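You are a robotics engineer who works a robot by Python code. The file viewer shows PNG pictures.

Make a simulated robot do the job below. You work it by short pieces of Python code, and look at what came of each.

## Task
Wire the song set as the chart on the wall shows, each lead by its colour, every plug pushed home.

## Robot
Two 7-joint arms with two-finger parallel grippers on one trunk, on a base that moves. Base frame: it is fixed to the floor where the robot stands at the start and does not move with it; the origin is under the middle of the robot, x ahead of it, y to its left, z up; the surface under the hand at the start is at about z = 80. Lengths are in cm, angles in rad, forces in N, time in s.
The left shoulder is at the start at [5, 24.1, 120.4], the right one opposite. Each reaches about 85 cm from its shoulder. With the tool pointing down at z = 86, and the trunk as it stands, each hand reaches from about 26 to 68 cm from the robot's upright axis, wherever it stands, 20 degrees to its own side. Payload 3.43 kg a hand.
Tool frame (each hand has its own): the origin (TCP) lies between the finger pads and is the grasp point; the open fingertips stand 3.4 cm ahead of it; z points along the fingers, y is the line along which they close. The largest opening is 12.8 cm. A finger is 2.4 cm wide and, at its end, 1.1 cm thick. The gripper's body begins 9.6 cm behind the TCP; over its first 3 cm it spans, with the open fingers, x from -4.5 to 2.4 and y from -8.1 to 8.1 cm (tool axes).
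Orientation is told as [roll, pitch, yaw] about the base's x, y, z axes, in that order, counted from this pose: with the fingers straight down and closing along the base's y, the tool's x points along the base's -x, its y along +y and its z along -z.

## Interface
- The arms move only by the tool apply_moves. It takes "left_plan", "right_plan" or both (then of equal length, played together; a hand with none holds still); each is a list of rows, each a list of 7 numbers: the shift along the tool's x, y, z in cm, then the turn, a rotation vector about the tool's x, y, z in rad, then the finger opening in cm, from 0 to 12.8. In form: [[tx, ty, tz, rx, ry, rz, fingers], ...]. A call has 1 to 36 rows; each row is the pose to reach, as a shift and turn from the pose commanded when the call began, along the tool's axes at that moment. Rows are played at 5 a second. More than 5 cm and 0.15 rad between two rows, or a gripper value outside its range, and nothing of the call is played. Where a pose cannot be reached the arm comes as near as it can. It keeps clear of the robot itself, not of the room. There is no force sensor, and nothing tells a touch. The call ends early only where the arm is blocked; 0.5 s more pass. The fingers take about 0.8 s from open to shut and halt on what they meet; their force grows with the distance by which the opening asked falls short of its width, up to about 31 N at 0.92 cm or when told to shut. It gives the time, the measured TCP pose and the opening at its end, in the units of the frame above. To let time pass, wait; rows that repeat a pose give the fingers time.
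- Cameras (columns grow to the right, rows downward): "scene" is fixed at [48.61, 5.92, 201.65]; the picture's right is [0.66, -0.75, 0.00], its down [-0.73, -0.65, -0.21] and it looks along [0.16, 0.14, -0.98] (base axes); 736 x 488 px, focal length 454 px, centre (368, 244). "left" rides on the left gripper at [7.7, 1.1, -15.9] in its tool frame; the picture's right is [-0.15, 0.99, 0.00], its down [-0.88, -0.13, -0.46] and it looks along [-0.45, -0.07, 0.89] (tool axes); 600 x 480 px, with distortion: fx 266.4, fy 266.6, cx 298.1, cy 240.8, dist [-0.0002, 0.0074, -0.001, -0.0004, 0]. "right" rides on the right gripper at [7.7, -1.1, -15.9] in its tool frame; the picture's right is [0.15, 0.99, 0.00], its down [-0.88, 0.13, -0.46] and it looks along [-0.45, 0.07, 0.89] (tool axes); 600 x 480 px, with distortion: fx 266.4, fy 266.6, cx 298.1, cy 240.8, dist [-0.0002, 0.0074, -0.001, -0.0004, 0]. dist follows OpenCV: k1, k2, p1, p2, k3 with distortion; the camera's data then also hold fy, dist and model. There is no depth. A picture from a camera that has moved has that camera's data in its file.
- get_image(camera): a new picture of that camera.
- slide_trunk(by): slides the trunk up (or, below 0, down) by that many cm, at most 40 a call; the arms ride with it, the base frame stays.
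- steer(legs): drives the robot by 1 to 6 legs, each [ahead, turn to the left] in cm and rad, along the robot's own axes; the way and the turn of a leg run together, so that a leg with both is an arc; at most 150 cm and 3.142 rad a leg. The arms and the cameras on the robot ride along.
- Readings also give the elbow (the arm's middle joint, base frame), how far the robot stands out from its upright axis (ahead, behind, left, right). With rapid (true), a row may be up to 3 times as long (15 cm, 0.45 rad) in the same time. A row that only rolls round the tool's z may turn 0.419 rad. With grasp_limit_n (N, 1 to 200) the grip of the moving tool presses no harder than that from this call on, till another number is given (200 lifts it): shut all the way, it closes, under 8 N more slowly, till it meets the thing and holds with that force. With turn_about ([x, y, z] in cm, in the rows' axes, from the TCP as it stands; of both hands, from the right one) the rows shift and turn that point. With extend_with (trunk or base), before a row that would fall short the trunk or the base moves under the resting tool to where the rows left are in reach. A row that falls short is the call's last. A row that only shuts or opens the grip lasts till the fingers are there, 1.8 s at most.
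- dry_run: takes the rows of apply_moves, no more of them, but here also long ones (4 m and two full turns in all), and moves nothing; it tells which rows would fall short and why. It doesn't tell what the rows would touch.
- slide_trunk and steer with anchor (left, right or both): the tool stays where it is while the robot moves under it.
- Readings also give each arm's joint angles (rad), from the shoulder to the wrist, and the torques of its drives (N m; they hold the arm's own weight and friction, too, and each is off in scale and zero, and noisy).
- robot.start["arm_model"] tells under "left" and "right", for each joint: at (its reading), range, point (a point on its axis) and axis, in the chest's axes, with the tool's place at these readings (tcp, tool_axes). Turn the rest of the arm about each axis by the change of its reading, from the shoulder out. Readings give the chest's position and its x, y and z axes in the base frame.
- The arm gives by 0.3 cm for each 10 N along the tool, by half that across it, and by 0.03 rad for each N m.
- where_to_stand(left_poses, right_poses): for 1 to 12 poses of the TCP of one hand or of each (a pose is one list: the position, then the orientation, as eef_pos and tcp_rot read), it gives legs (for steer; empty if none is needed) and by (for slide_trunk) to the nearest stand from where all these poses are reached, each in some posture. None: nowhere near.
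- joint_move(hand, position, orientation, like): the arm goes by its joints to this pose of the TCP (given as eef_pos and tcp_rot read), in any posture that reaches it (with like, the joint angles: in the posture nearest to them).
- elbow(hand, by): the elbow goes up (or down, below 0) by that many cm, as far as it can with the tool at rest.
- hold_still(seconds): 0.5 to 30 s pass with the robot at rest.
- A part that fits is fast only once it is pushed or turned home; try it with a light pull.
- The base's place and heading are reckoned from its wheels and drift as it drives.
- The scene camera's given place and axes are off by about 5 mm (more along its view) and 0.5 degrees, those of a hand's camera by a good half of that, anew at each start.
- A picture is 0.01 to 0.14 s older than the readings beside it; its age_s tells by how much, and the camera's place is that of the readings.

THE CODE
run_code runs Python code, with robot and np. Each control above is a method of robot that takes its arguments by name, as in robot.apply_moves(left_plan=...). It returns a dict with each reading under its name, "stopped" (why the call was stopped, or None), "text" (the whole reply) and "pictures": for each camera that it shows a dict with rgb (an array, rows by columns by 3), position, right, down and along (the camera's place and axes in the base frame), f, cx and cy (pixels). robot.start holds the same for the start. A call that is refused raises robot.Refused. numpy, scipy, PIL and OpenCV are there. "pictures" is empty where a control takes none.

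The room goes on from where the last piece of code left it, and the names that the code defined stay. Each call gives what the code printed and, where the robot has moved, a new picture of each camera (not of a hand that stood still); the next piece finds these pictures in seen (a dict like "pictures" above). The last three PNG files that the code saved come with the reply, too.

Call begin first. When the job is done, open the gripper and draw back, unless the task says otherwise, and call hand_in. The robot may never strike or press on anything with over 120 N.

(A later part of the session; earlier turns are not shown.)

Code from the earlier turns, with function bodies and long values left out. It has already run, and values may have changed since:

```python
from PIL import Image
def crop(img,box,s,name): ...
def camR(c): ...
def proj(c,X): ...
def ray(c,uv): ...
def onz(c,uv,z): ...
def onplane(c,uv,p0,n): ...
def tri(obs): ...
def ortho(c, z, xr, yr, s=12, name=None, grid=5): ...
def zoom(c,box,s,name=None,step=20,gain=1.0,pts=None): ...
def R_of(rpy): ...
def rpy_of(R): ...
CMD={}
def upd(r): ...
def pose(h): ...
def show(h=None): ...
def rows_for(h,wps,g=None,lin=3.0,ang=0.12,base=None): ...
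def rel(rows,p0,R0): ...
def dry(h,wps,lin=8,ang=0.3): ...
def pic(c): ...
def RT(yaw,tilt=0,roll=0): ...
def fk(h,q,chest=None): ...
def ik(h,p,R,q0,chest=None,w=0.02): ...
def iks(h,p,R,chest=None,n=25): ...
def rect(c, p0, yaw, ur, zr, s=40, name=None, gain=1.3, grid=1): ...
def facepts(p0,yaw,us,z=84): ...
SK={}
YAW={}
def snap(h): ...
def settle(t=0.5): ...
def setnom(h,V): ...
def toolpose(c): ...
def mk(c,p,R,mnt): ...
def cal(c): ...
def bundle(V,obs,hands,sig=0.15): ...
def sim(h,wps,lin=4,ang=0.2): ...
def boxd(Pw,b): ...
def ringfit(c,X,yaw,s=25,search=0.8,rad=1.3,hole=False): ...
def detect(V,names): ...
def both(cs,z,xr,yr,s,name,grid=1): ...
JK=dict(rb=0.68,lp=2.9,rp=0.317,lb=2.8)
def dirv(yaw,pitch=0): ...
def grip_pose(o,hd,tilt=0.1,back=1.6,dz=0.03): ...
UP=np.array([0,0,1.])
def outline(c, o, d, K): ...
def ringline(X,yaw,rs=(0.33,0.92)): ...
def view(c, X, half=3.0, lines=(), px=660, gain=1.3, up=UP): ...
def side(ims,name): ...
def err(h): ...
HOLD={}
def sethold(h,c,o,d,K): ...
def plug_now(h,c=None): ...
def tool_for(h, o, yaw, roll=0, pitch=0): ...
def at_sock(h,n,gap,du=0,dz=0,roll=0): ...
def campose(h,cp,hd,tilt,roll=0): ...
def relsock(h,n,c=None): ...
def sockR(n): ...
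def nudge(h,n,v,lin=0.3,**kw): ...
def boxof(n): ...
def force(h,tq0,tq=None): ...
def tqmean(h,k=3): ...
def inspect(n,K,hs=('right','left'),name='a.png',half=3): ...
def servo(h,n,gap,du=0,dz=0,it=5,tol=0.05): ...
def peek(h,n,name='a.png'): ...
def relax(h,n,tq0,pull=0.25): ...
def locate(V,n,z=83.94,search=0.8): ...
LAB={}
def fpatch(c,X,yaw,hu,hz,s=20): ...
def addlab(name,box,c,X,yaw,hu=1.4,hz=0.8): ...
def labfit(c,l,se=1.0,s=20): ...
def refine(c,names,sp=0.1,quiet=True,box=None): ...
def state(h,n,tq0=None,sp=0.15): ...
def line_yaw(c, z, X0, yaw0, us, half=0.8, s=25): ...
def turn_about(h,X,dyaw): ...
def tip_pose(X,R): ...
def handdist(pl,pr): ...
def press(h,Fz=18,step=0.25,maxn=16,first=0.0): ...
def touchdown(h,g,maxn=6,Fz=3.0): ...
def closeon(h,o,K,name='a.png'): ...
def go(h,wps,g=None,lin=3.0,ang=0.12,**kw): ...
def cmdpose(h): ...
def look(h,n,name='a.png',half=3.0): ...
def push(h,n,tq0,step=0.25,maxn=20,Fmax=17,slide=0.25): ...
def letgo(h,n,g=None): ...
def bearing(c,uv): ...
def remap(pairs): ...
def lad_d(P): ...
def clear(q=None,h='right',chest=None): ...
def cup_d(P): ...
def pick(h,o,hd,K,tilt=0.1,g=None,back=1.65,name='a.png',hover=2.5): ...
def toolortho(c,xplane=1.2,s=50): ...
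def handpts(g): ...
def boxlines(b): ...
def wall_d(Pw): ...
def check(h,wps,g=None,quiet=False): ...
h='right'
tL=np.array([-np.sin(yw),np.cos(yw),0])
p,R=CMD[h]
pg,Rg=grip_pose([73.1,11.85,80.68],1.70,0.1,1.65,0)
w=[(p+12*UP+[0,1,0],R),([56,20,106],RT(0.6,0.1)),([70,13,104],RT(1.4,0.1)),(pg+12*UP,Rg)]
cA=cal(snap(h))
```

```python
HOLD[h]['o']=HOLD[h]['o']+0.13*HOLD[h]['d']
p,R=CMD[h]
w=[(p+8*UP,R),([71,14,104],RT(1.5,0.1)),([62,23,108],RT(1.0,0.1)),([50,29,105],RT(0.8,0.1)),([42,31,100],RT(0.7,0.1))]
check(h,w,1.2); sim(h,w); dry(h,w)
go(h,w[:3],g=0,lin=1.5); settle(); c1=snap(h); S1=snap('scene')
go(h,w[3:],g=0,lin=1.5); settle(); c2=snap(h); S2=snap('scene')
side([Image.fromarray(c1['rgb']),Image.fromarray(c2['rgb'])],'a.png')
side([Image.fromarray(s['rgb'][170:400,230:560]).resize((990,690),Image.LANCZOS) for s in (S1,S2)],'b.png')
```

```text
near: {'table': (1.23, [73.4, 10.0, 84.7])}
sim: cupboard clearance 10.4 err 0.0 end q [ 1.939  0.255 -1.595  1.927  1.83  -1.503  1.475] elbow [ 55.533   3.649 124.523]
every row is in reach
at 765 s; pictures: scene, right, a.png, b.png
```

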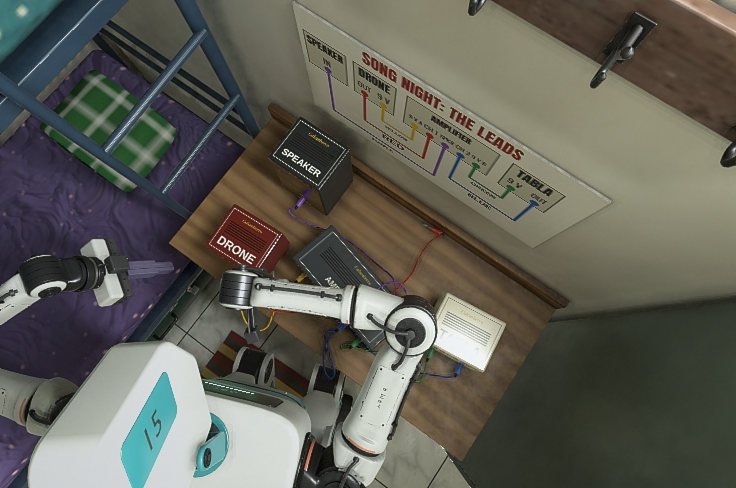

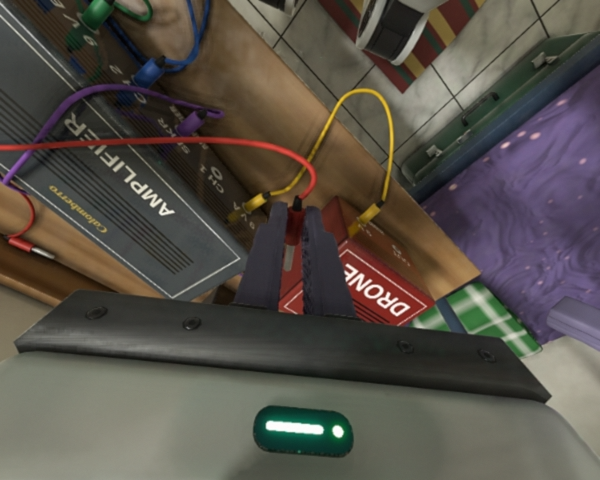

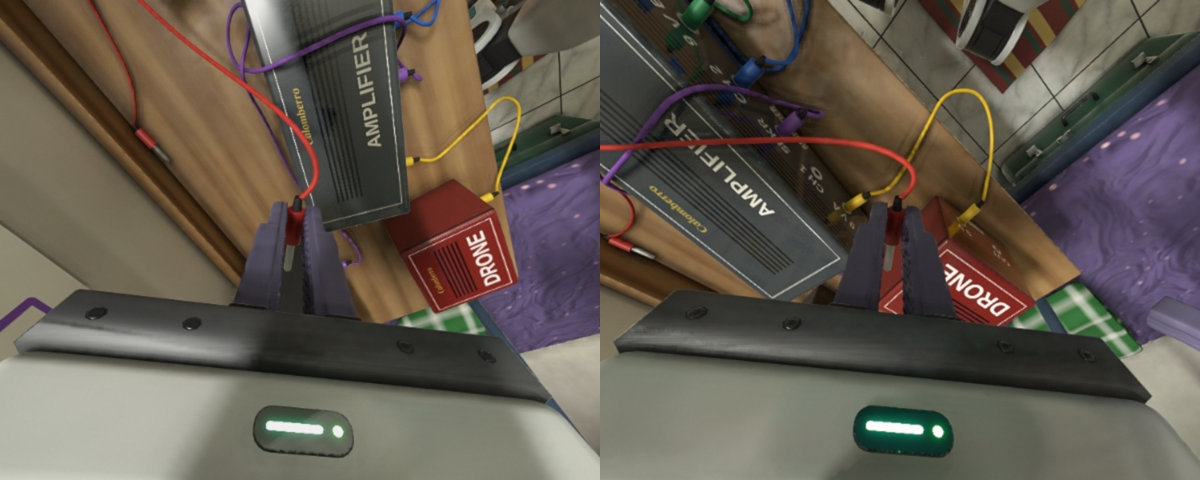

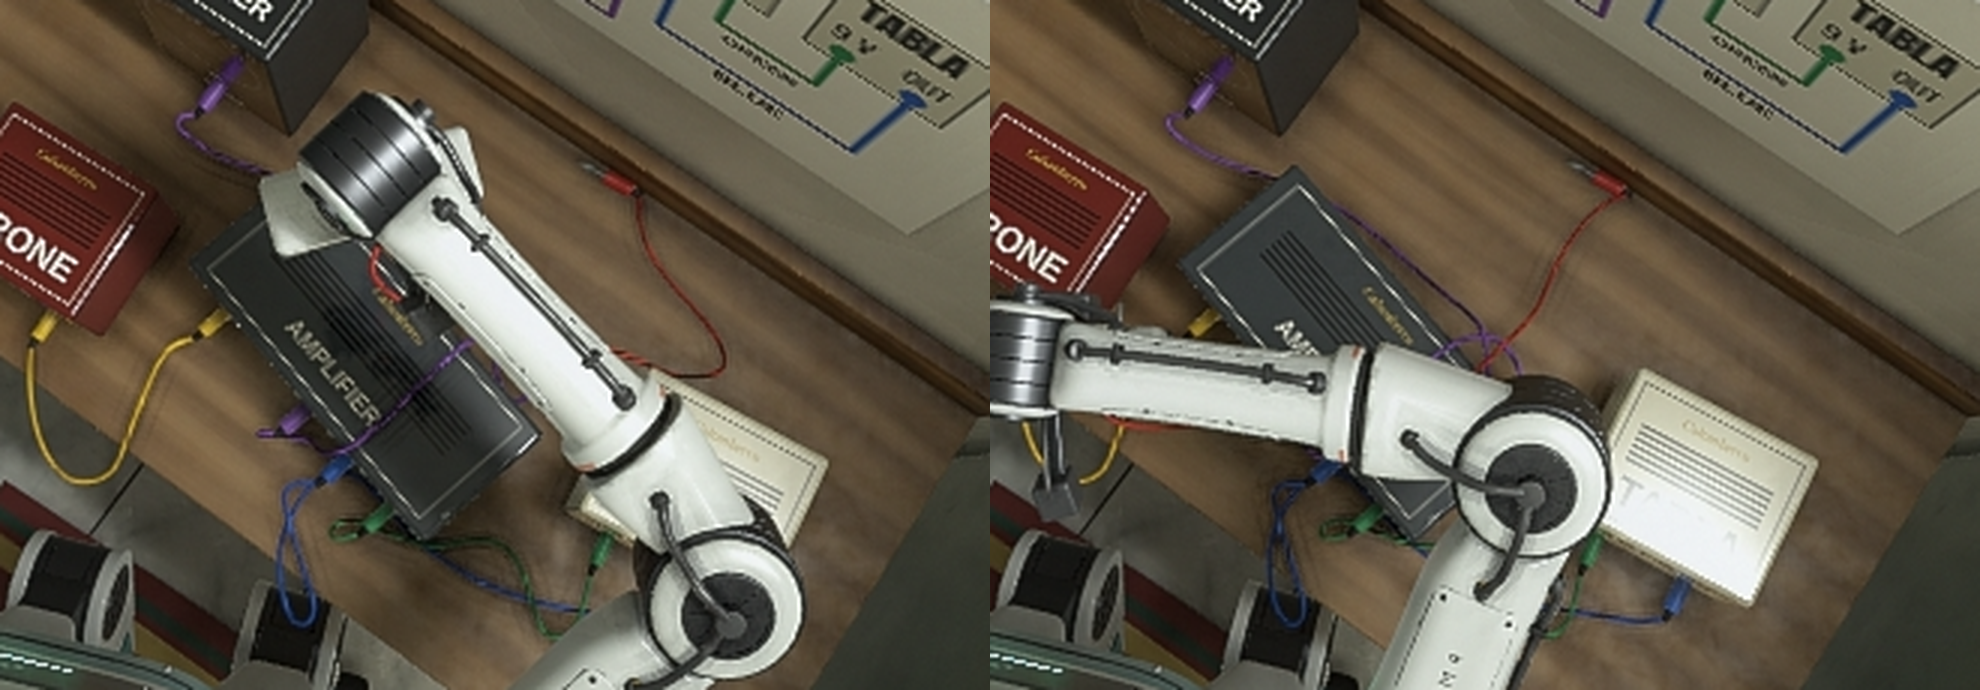

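```python
wl=[([25,60,101],RT(-0.4,0.5))]
check('left',wl,0); sim('left',wl); dry('left',wl)
w=[([38,35,102],RT(0.7,0.1)),([35,38,104],RT(0.7,0.1)),([32,40,106],RT(0.7,0.1))]
check(h,w,1.2); sim(h,w); dry(h,w); print([handdist(wl[0],x) for x in w])
go('left',wl,g=0,lin=2)
Ss=[]
for x in w[:2]:
    go(h,[x],g=0,lin=0.8); settle(); Ss.append(snap('scene'))
side([Image.fromarray(s['rgb'][170:400,230:560]).resize((990,690),Image.LANCZOS) for s in Ss],'b.png'); show()
```

```text
near: {}
sim: cupboard clearance 2.0 err 0.0 end q [ 1.725  1.753 -1.397  2.226  1.95  -1.385 -0.409] elbow [-14.164  61.93  113.256]
every row is in reach
near: {}
sim: cupboard clearance 33.6 err 0.0 end q [ 2.074 -0.163 -1.486  1.541  1.967 -1.578  1.539] elbow [ 47.425  13.88  128.226]
every row is in reach
[np.float64(16.363268247596967), np.float64(12.295915792262338), np.float64(9.527466271947933)]
left pos [24.88, 59.98, 100.99] rot [-0.002, -0.502, -0.402] w 0.0 elb [-14.49, 61.58, 113.25] q [1.693, 1.756, -1.365, 2.22, 1.96, -1.382, -0.417] tq [3.01, -0.38, 5.38, -0.89, 0.06, 0.47, -0.05]
right pos [34.97, 38.0, 103.98] rot [-0.002, -0.099, 0.703] w 1.25 elb [49.84, 11.58, 126.94] q [2.035, -0.058, -1.527, 1.649, 1.934, -1.546, 1.524] tq [9.96, 4.81, 5.19, -2.79, -0.17, -0.21, 0.03]
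t 771.5 base [11.49, 13.35, 0.514] chest [11.64, 13.31, 113.18]
at 771 s; pictures: scene, right, left, b.png
```

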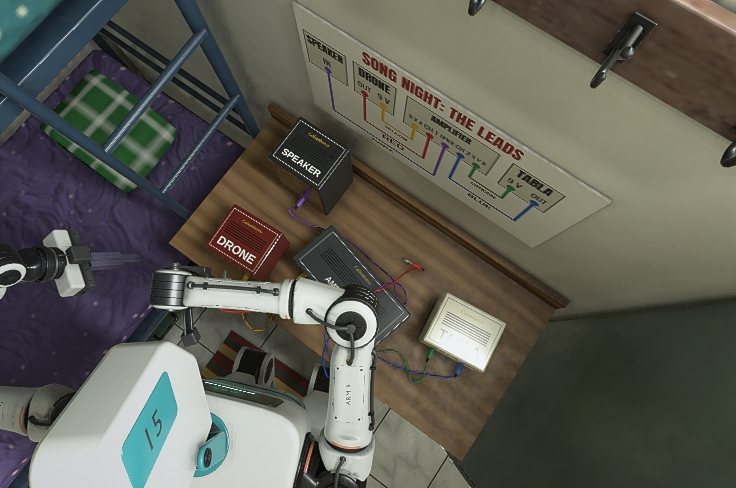

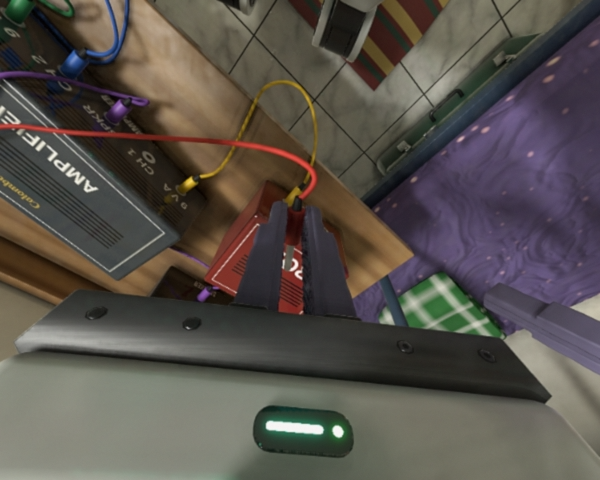

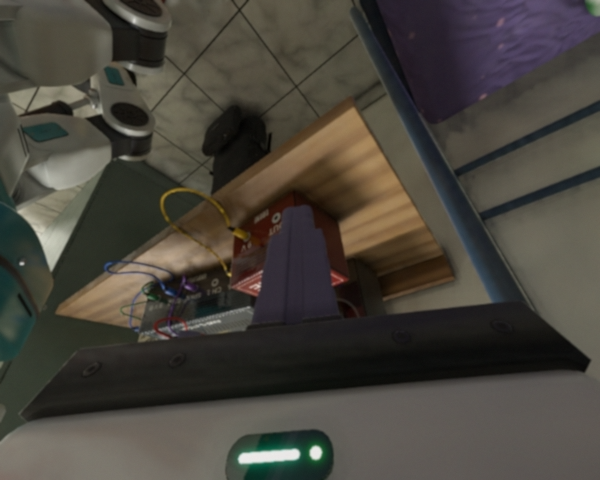

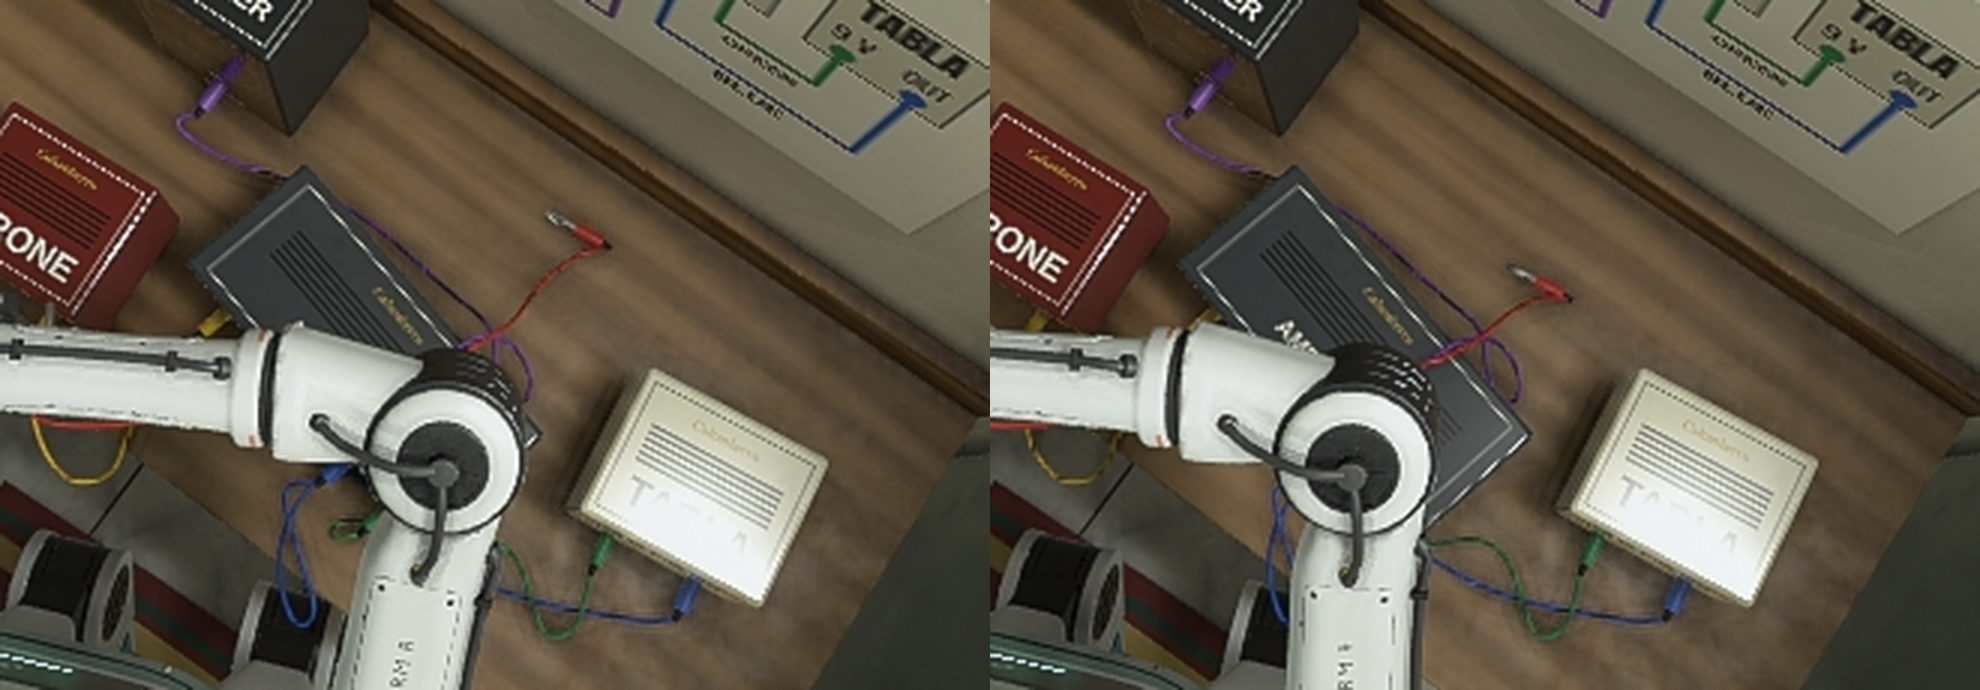

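```python
pS,RS=at_sock(h,'CH1',2.0)
w=[([41,31,98],RT(0.7,0.1)),([41.5,29,90],RT(0.6,0.1)),(pS+2.0*UP,RS)]
check(h,w,1.2); sim(h,w); dry(h,w)
go(h,w,g=0,lin=1.0); settle()
cl=cal(snap('left')); cr=cal(snap(h)); po,pd=plug_now(h,cr)
side([view(cl,po+3*UP,12,gain=1.3),view(cr,po,8,outline(cr,po,pd,JK)+ringline(SK['CH1'],YAW['CH1']),gain=1.5)],'a.png')
```

```text
near: {}
sim: cupboard clearance 30.1 err 0.0 end q [ 1.837  0.297 -1.846  2.082  1.634 -1.351  2.384] elbow [ 56.882   2.798 120.618]
every row is in reach
at 778 s; pictures: scene, right, a.png
```

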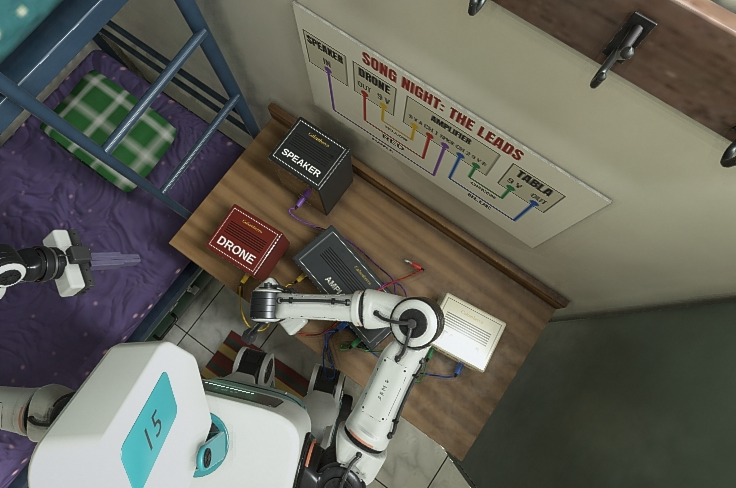

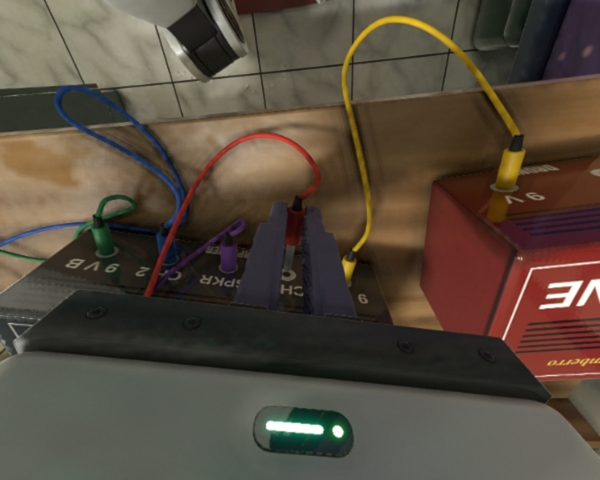

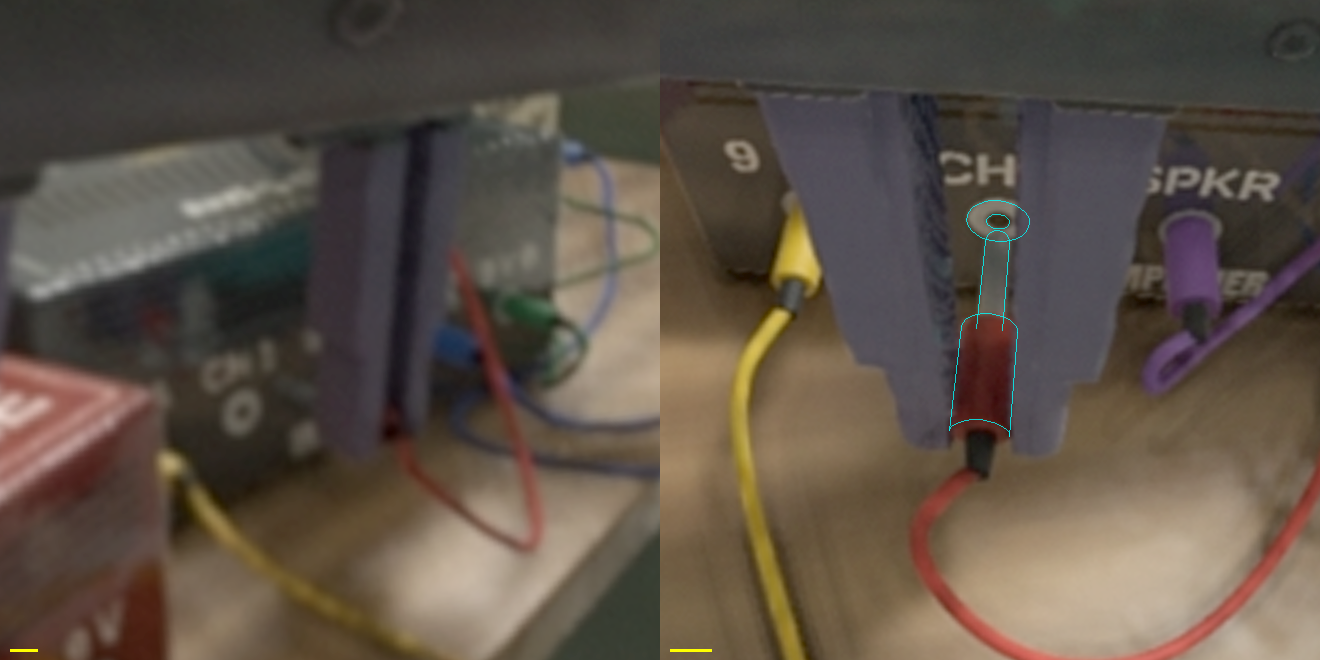

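```python
go(h,[at_sock(h,'CH1',1.5,dz=0.05)],g=0,lin=0.6); settle()
c=cal(snap(h)); po,pd=plug_now(h,c)
LAB.pop('SP')
addlab('CH','amp',c,SK['CH1']+2.0*UP+0.45*tL,YAW['CH1'],hu=0.7,hz=0.8)
view(c,(po+SK['CH1'])/2,3.5,ringline(SK['CH1'],YAW['CH1'])+outline(c,po,pd,JK),gain=1.6).save('b.png')
print(servo(h,'CH1',0.3)); look(h,'CH1')
```

```text
cmd [-1.5   0.    0.05] read [-1.49 -0.09  0.01] vis(1) [-1.49 -0.08  0.01] ang [0.001 0.003] w 1.25
cmd [-0.31  0.06  0.05] read [-0.36 -0.1   0.01] vis(1) [-0.35 -0.04  0.01] ang [0.001 0.002] w 1.25
True
at 781 s; pictures: scene, right, b.png, a.png
```

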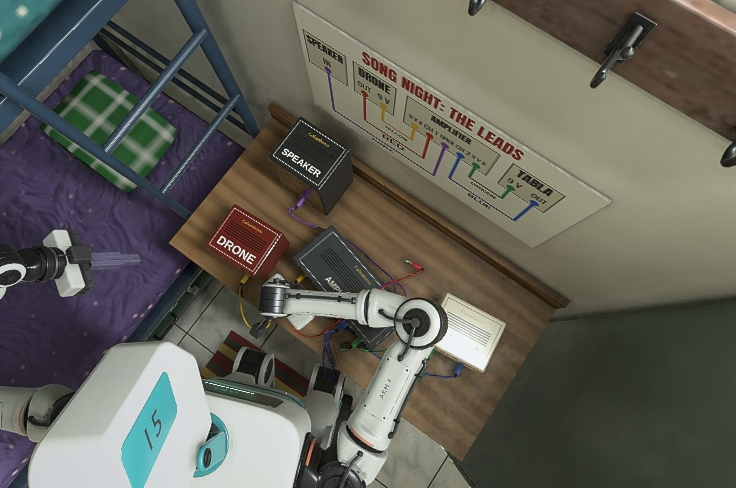

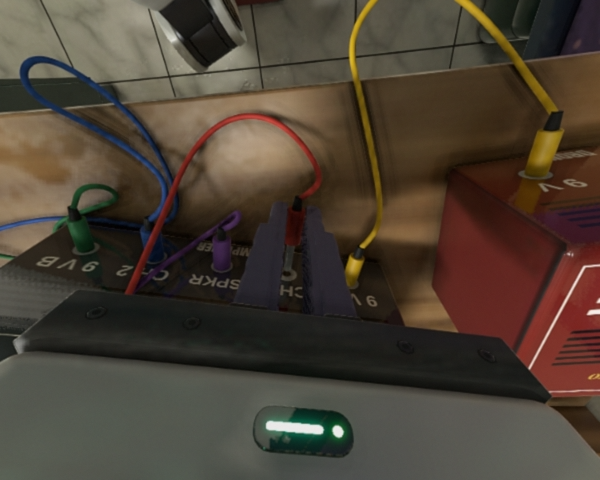

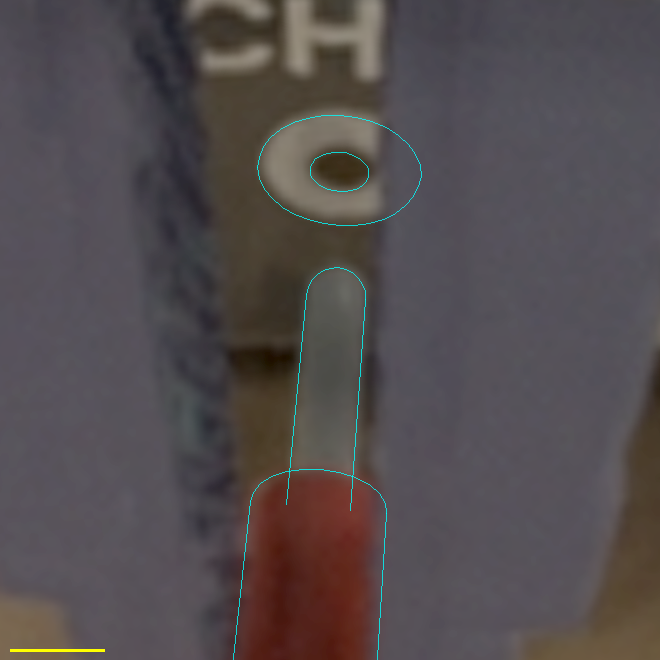

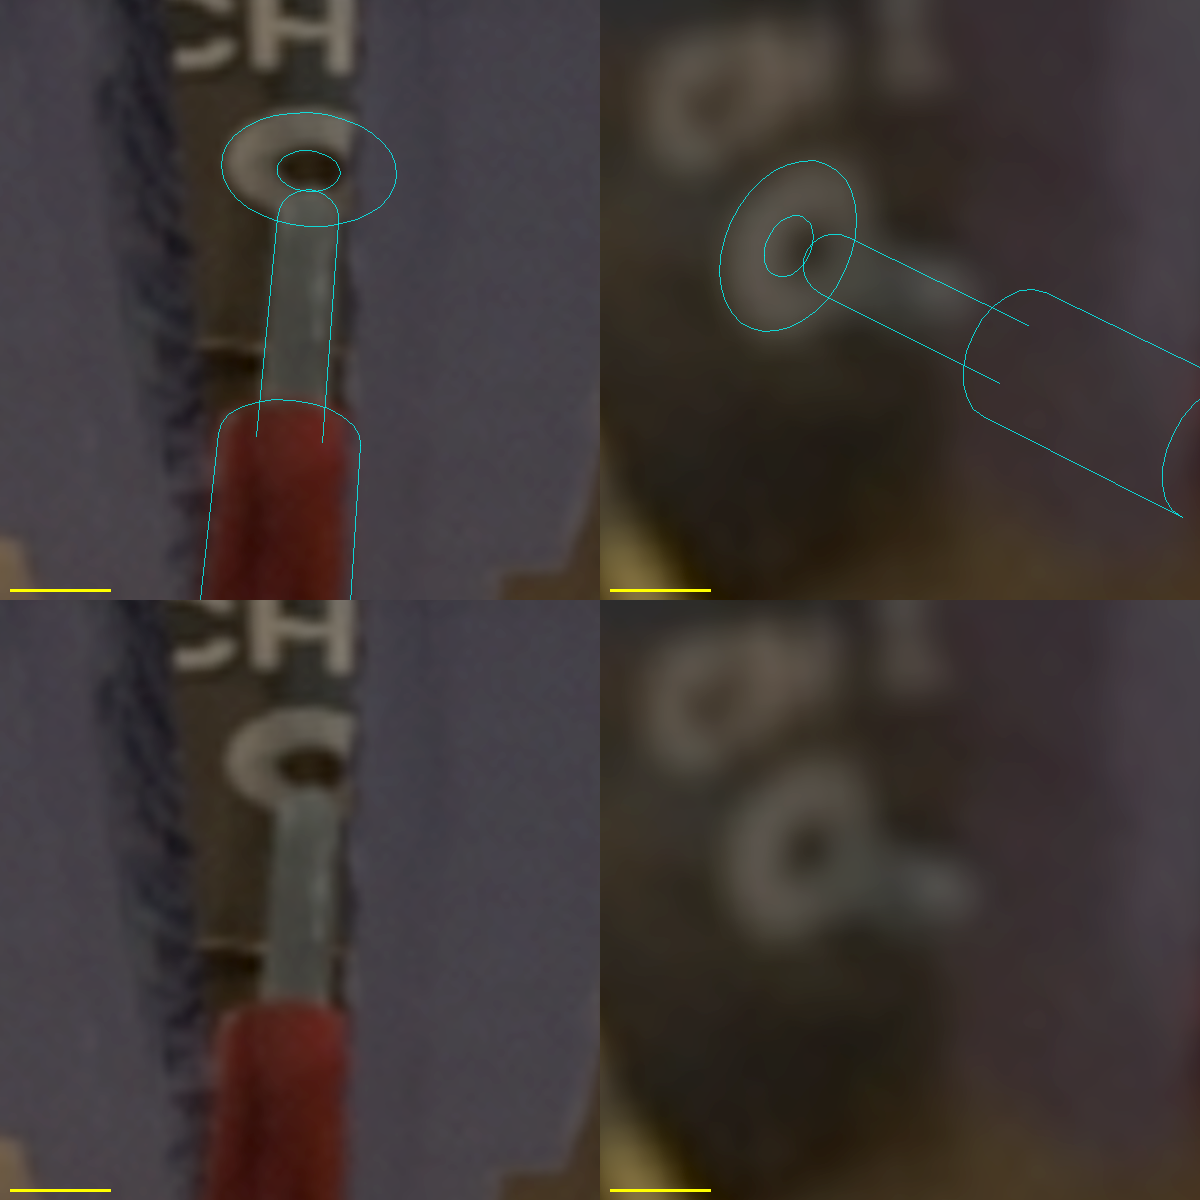

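```python
tq0=tqmean(h)
print(push(h,'CH1',tq0,step=0.3,maxn=15,Fmax=15.5,slide=0.35)); peek(h,'CH1')
```

```text
cmd [-0.01  0.06  0.05] read [ 0.06  0.09 -0.06] vis(1) [ 0.01 -0.01 -0.06] ang [0.001 0.001] w 1.25 F [-0.3  0.  -0.1]
cmd [0.29 0.06 0.05] read [ 0.22 -0.12  0.01] vis(1) [ 0.2  -0.05  0.01] ang [0.001 0.001] w 1.25 F [0.  0.3 0.3]
cmd [0.59 0.06 0.05] read [ 0.63 -0.01 -0.06] vis(1) [ 0.66  0.   -0.06] ang [-0.001  0.002] w 1.25 F [ 0.2  0.5 -0.6]
cmd [0.89 0.06 0.05] read [ 0.78 -0.01 -0.03] vis(1) [ 0.83  0.   -0.02] ang [0.001 0.001] w 1.25 F [0.2 0.4 0.2]
cmd [1.19 0.06 0.05] read [ 1.16 -0.06 -0.07] vis(1) [ 1.17 -0.02 -0.07] ang [0.001 0.   ] w 1.25 F [ 2.1  0.4 -0.1]
cmd [1.49 0.06 0.05] read [1.3  0.05 0.01] vis(1) [ 1.37 -0.01  0.02] ang [ 0.002 -0.001] w 1.25 F [3.  0.4 0.2]
cmd [1.79 0.06 0.05] read [ 1.68  0.05 -0.06] vis(1) [ 1.71 -0.   -0.06] ang [0.003 0.002] w 1.25 F [ 2.8  0.8 -2.4]
cmd [2.09 0.06 0.05] read [ 1.84 -0.01 -0.04] vis(1) [ 1.87 -0.01 -0.04] ang [ 0.002 -0.004] w 1.25 F [ 4.7  0.2 -0.7]
cmd [2.39 0.06 0.05] read [2.03 0.04 0.04] vis(1) [ 1.93 -0.01  0.03] ang [ 0.003 -0.004] w 1.25 F [ 7.3  0.5 -1.6]
cmd [2.69 0.06 0.05] read [ 2.01  0.02 -0.01] vis(1) [ 2.05 -0.01 -0.01] ang [ 0.006 -0.012] w 1.25 F [11.1 -0.3 -1.9]
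cmd [2.99 0.06 0.05] read [2.55 0.08 0.02] vis(1) [2.46 0.01 0.01] ang [ 0.005 -0.009] w 1.25 F [ 8.8  0.1 -3. ]
cmd [3.29 0.06 0.05] read [ 2.77 -0.    0.02] vis(0) [ 2.77 -0.    0.02] ang [ 0.006 -0.008] w 1.25 F [ 8.4  0.3 -1.9]
cmd [3.59 0.06 0.05] read [ 3.09 -0.01  0.01] vis(0) [ 3.09 -0.01  0.01] ang [ 0.002 -0.012] w 1.25 F [ 9.1  1.  -0.2]
cmd [3.89 0.06 0.05] read [ 3.06  0.02 -0.04] vis(0) [ 3.06  0.02 -0.04] ang [ 0.005 -0.015] w 1.25 F [13.7 -0.2 -0.3]
cmd [4.19 0.06 0.05] read [ 3.21  0.06 -0.08] vis(0) [ 3.21  0.06 -0.08] ang [ 0.006 -0.021] w 1.25 F [18.2 -0.5  0.1]
force limit
force
at 800 s; pictures: scene, right, a.png
```

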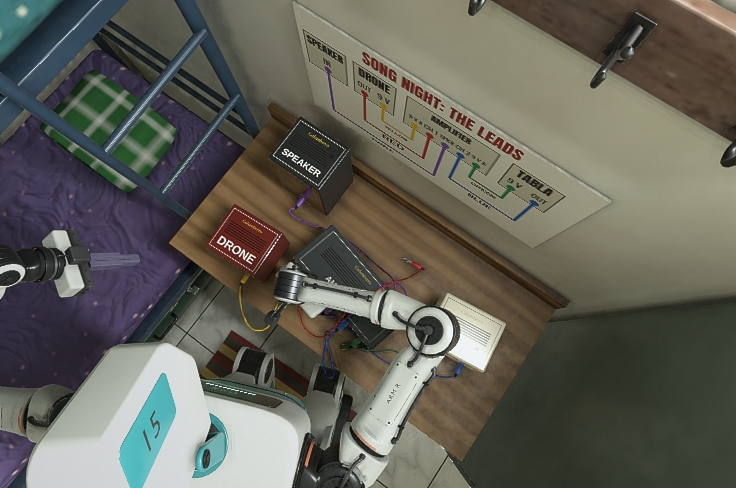

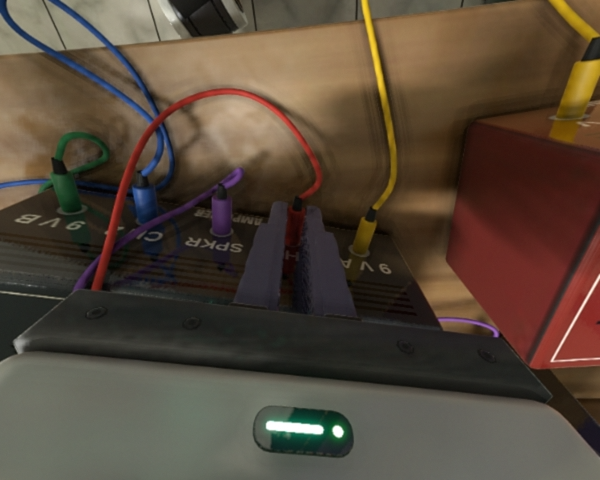

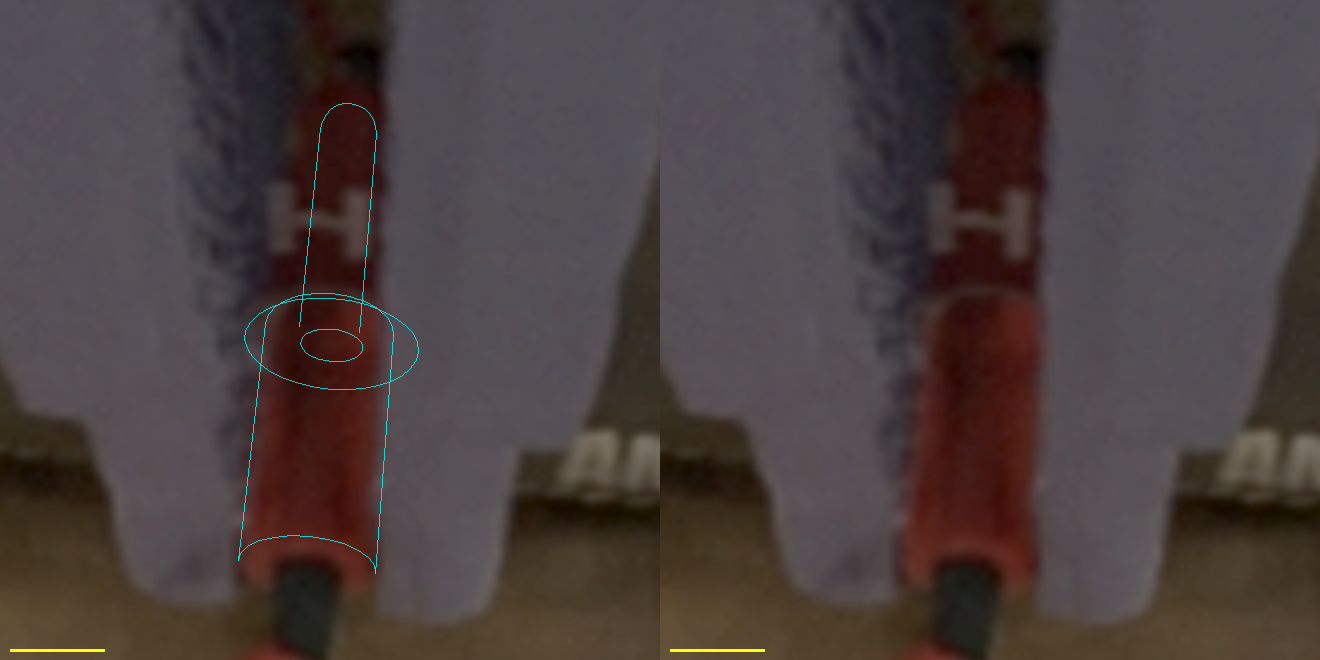

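```python
relax(h,'CH1',tq0); letgo(h,'CH1'); inspect('CH1',JK)
```

```text
cmd [4.19 0.06 0.05] read [ 3.21  0.06 -0.08] vis(0) [ 3.21  0.06 -0.08] ang [ 0.006 -0.021] w 1.25 F [18.2 -0.5  0.1]
cmd [3.21 0.06 0.05] read [ 3.16  0.03 -0.1 ] vis(0) [ 3.16  0.03 -0.1 ] ang [ 0.003 -0.   ] w 1.25 F [ 0.9 -2.2 -2.1]
pull cmd [2.96 0.06 0.05] read [ 3.23 -0.01 -0.11] vis(0) [ 3.23 -0.01 -0.11] ang [0.001 0.007] w 1.25 F [-3.1 -2.2  1. ]
cmd [3.41 0.06 0.05] read [ 3.18  0.06 -0.09] vis(0) [ 3.18  0.06 -0.09] ang [ 0.005 -0.003] w 1.25 F [ 3.7 -1.9  0.1]
at 808 s; pictures: scene, right, a.png
```

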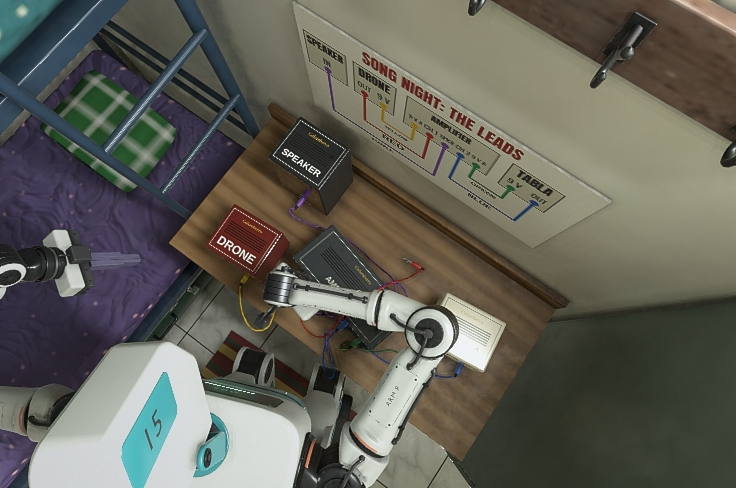

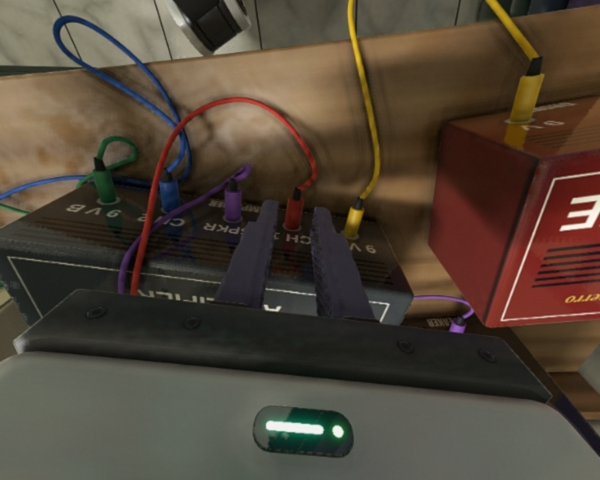

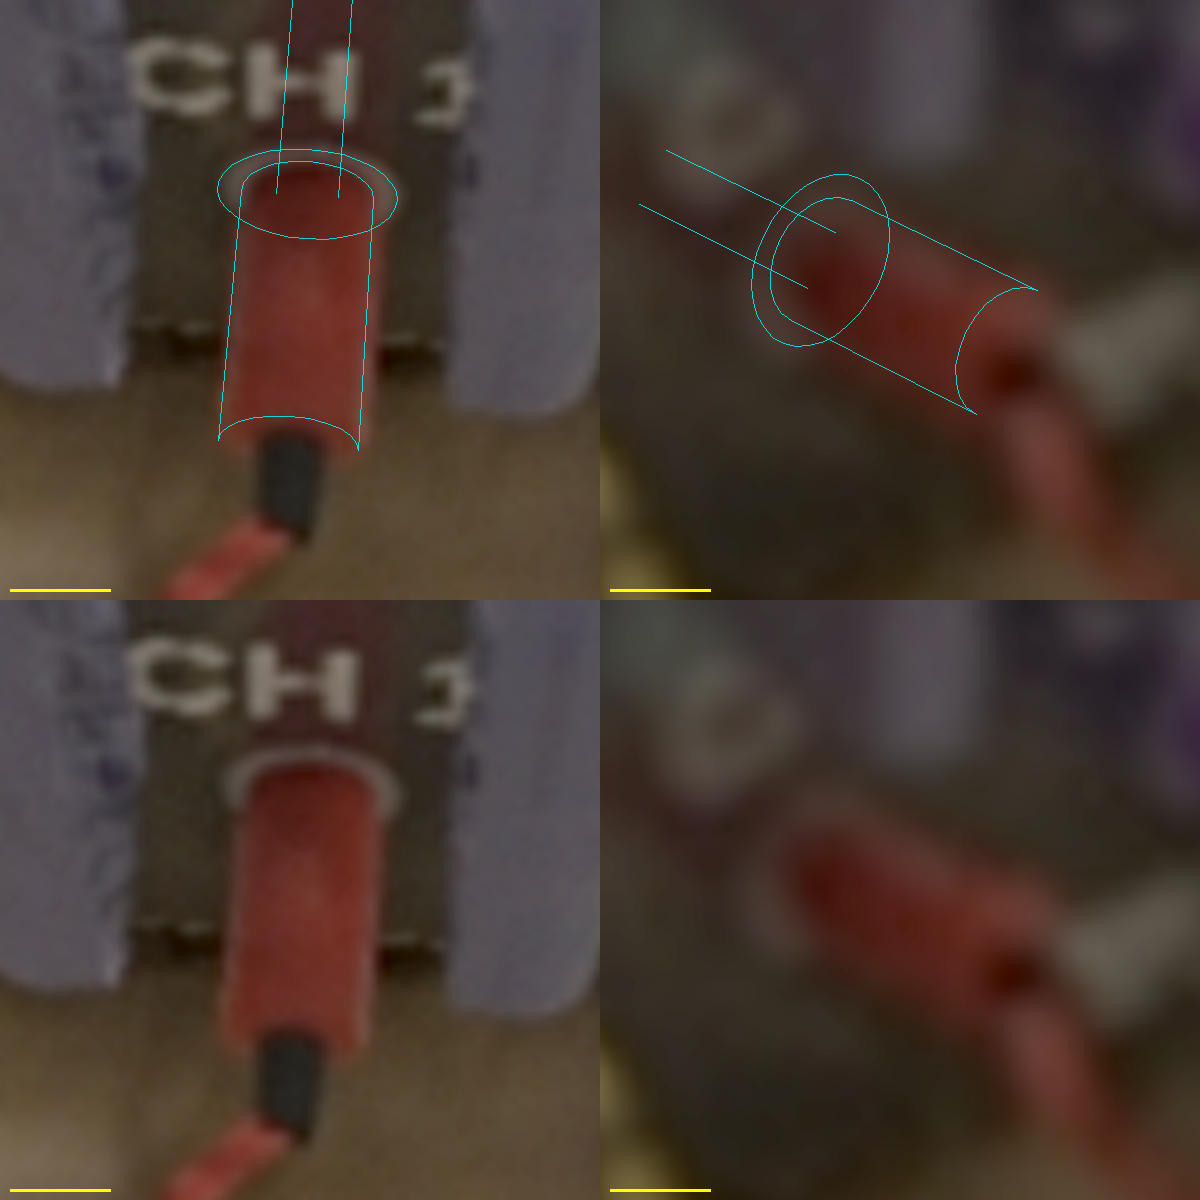

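```python
p,R=CMD[h]
pg,Rg=grip_pose([71.5,12,80.68],1.70,0.1,1.65,0)
w=[(p+13*UP,R),([56,22,107],RT(0.6,0.1)),([70,14,106],RT(1.4,0.1)),(pg+14*UP+[1,0,0],Rg)]
check(h,w,2.8); sim(h,w); dry(h,w)
go(h,w,g=2.8,lin=2); settle(); cA=cal(snap(h)); print(clear())
ortho(cA,80.68,(58,84),(0,26),36,'a.png',grid=2)
```

```text
near: {'amp': (1.21, [47.1, 25.8, 93.7])}
sim: cupboard clearance 10.6 err 0.0 end q [ 1.743  0.958 -1.579  1.48   1.719 -1.633 -0.655] elbow [ 56.308 -16.884 116.598]
every row is in reach
10.4
at 814 s; pictures: scene, right, a.png
```

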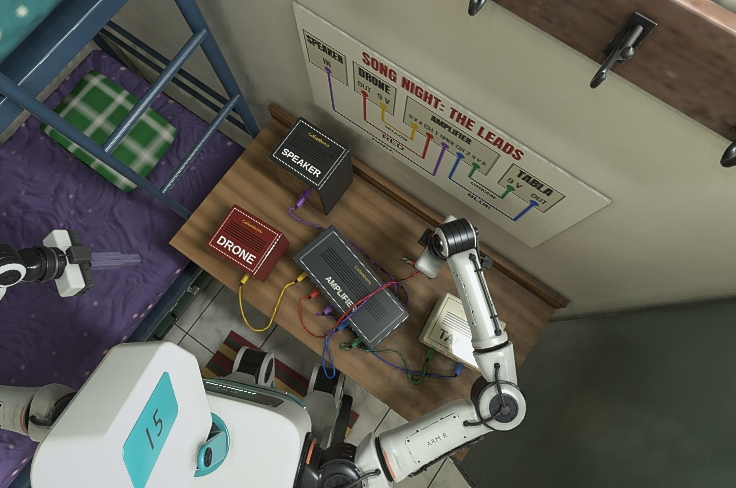

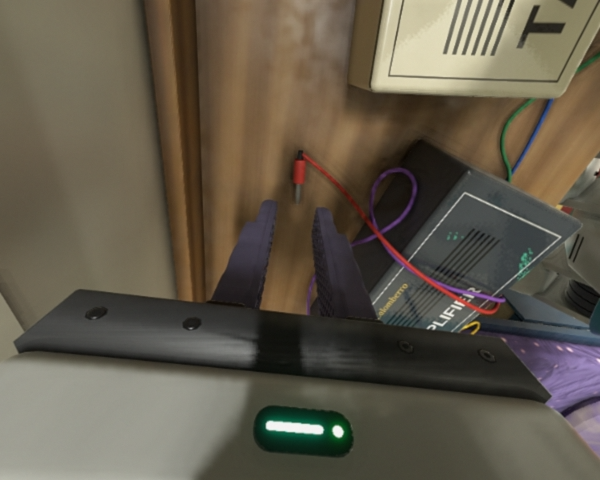

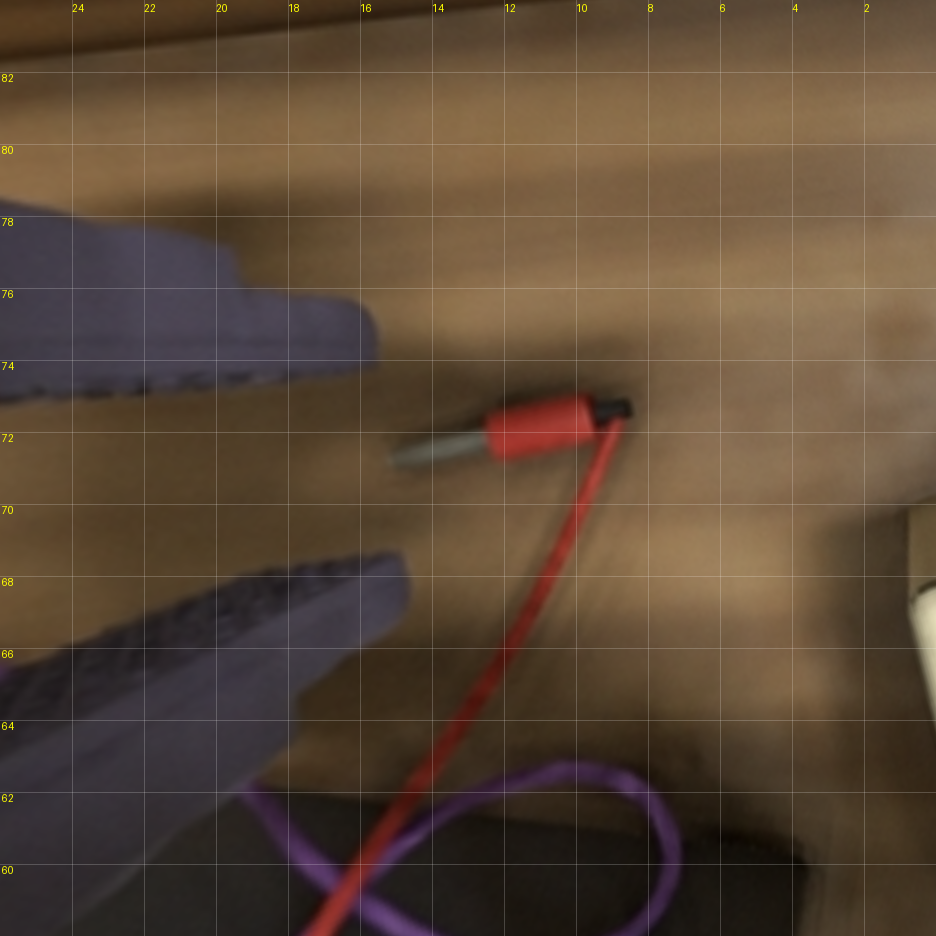

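```python
hd=1.784; o=np.array([71.85,12.25,80.68]); g=2.4
pg,Rg=grip_pose(o,hd,0.1,1.65,0.0); f=2.3*dirv(hd)
w=[(pg+f+8*UP+[1,0,0],Rg),(pg+f+4*UP,Rg)]
check(h,w+[(pg+.3*UP,Rg)],g); sim(h,w+[(pg,Rg)])
go(h,w,g=g,lin=1.0); settle(); cB=cal(snap(h)); print(cB['p']-CMD[h][0])
d=dirv(hd)
ortho(cB,80.68,(64,78),(4,18),60,'a.png',grid=1)
view(cB,o-d,5,outline(cB,o,d,JK),gain=1.3).save('b.png')
```

```text
near: {'table': (0.3, [72.3, 10.3, 83.8])}
sim: cupboard clearance 10.6 err 0.0 end q [ 1.511  0.958 -1.673  1.502  1.614 -1.343 -0.737] elbow [ 56.544 -16.878 111.609]
[-0.07   0.018 -0.095]
at 817 s; pictures: scene, right, a.png, b.png
```

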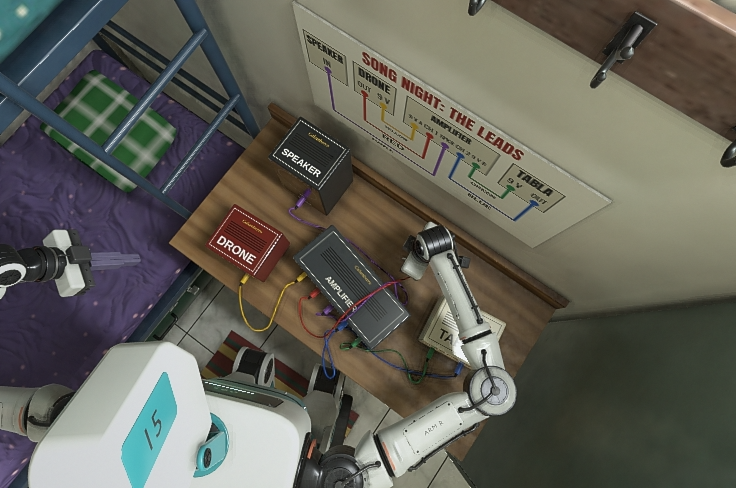

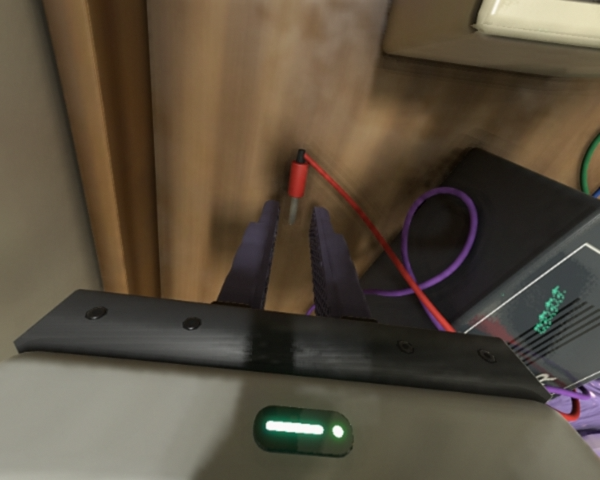

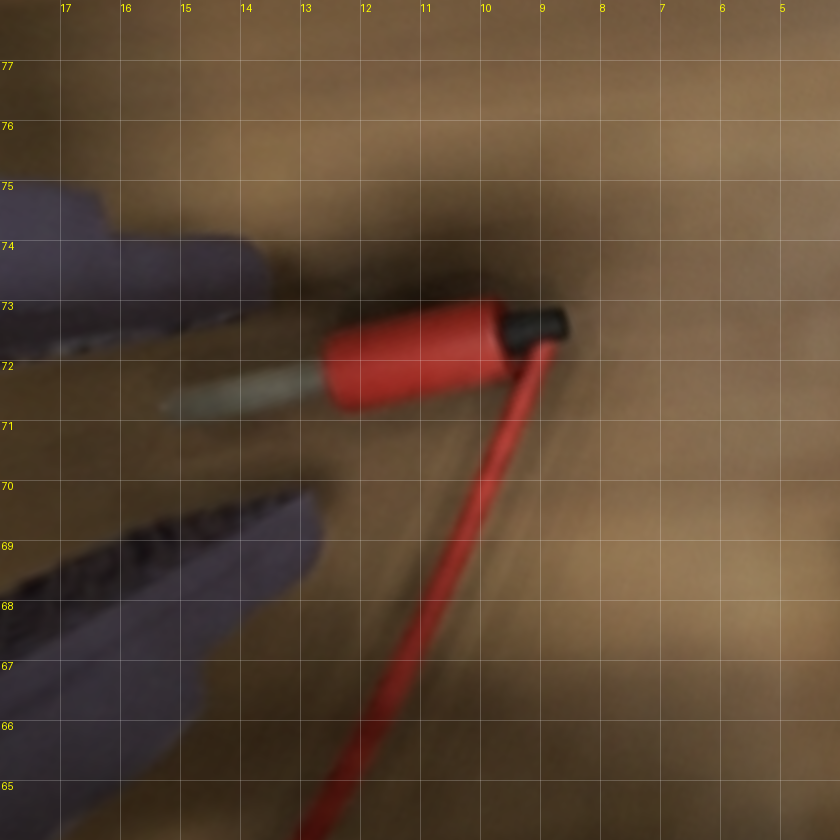

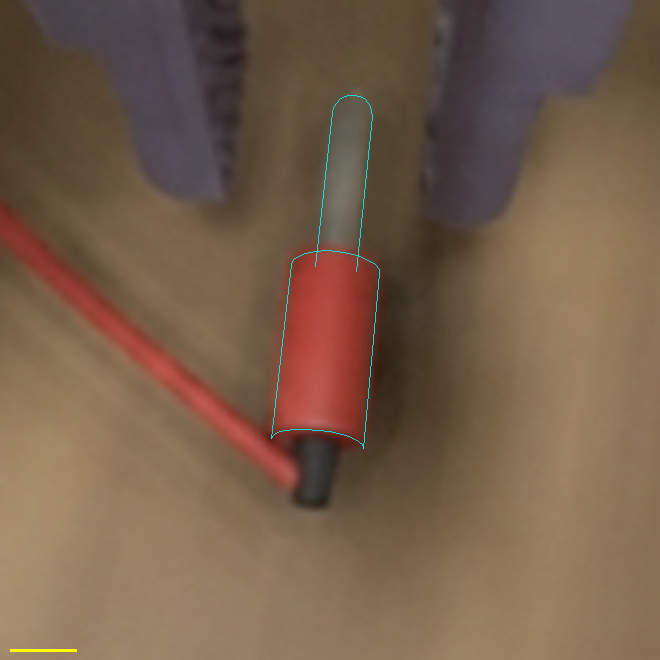

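```python
o=np.array([71.84,12.32,80.68]); g=2.2
pg,Rg=grip_pose(o,hd,0.1,1.65,0.0)
go(h,[(pg+f+1.4*UP,Rg)],g=g,lin=.6); settle(); c=cal(snap(h)); e=c['p']-CMD[h][0]; print('err',e); ec=np.clip(e,-.3,.3)*[0.7,0.7,0.6]
go(h,[(pg+f-ec+0.18*UP,Rg)],g=g,lin=0.3); settle(); c1=cal(snap(h)); print('err',c1['p']-(pg+f+.18*UP))
go(h,[(pg-ec+0.18*UP,Rg)],g=g,lin=0.25); settle(); c=cal(snap(h)); print('err',c['p']-(pg+.18*UP))
side([view(c1,o-d,4.5,outline(c1,o,d,JK),gain=1.3),view(c,o-d,4.5,outline(c,o,d,JK),gain=1.3)],'a.png')
```

```text
err [-0.031 -0.065 -0.088]
err [ 0.011 -0.047 -0.044]
err [ 0.016  0.043 -0.01 ]
at 824 s; pictures: scene, right, a.png
```

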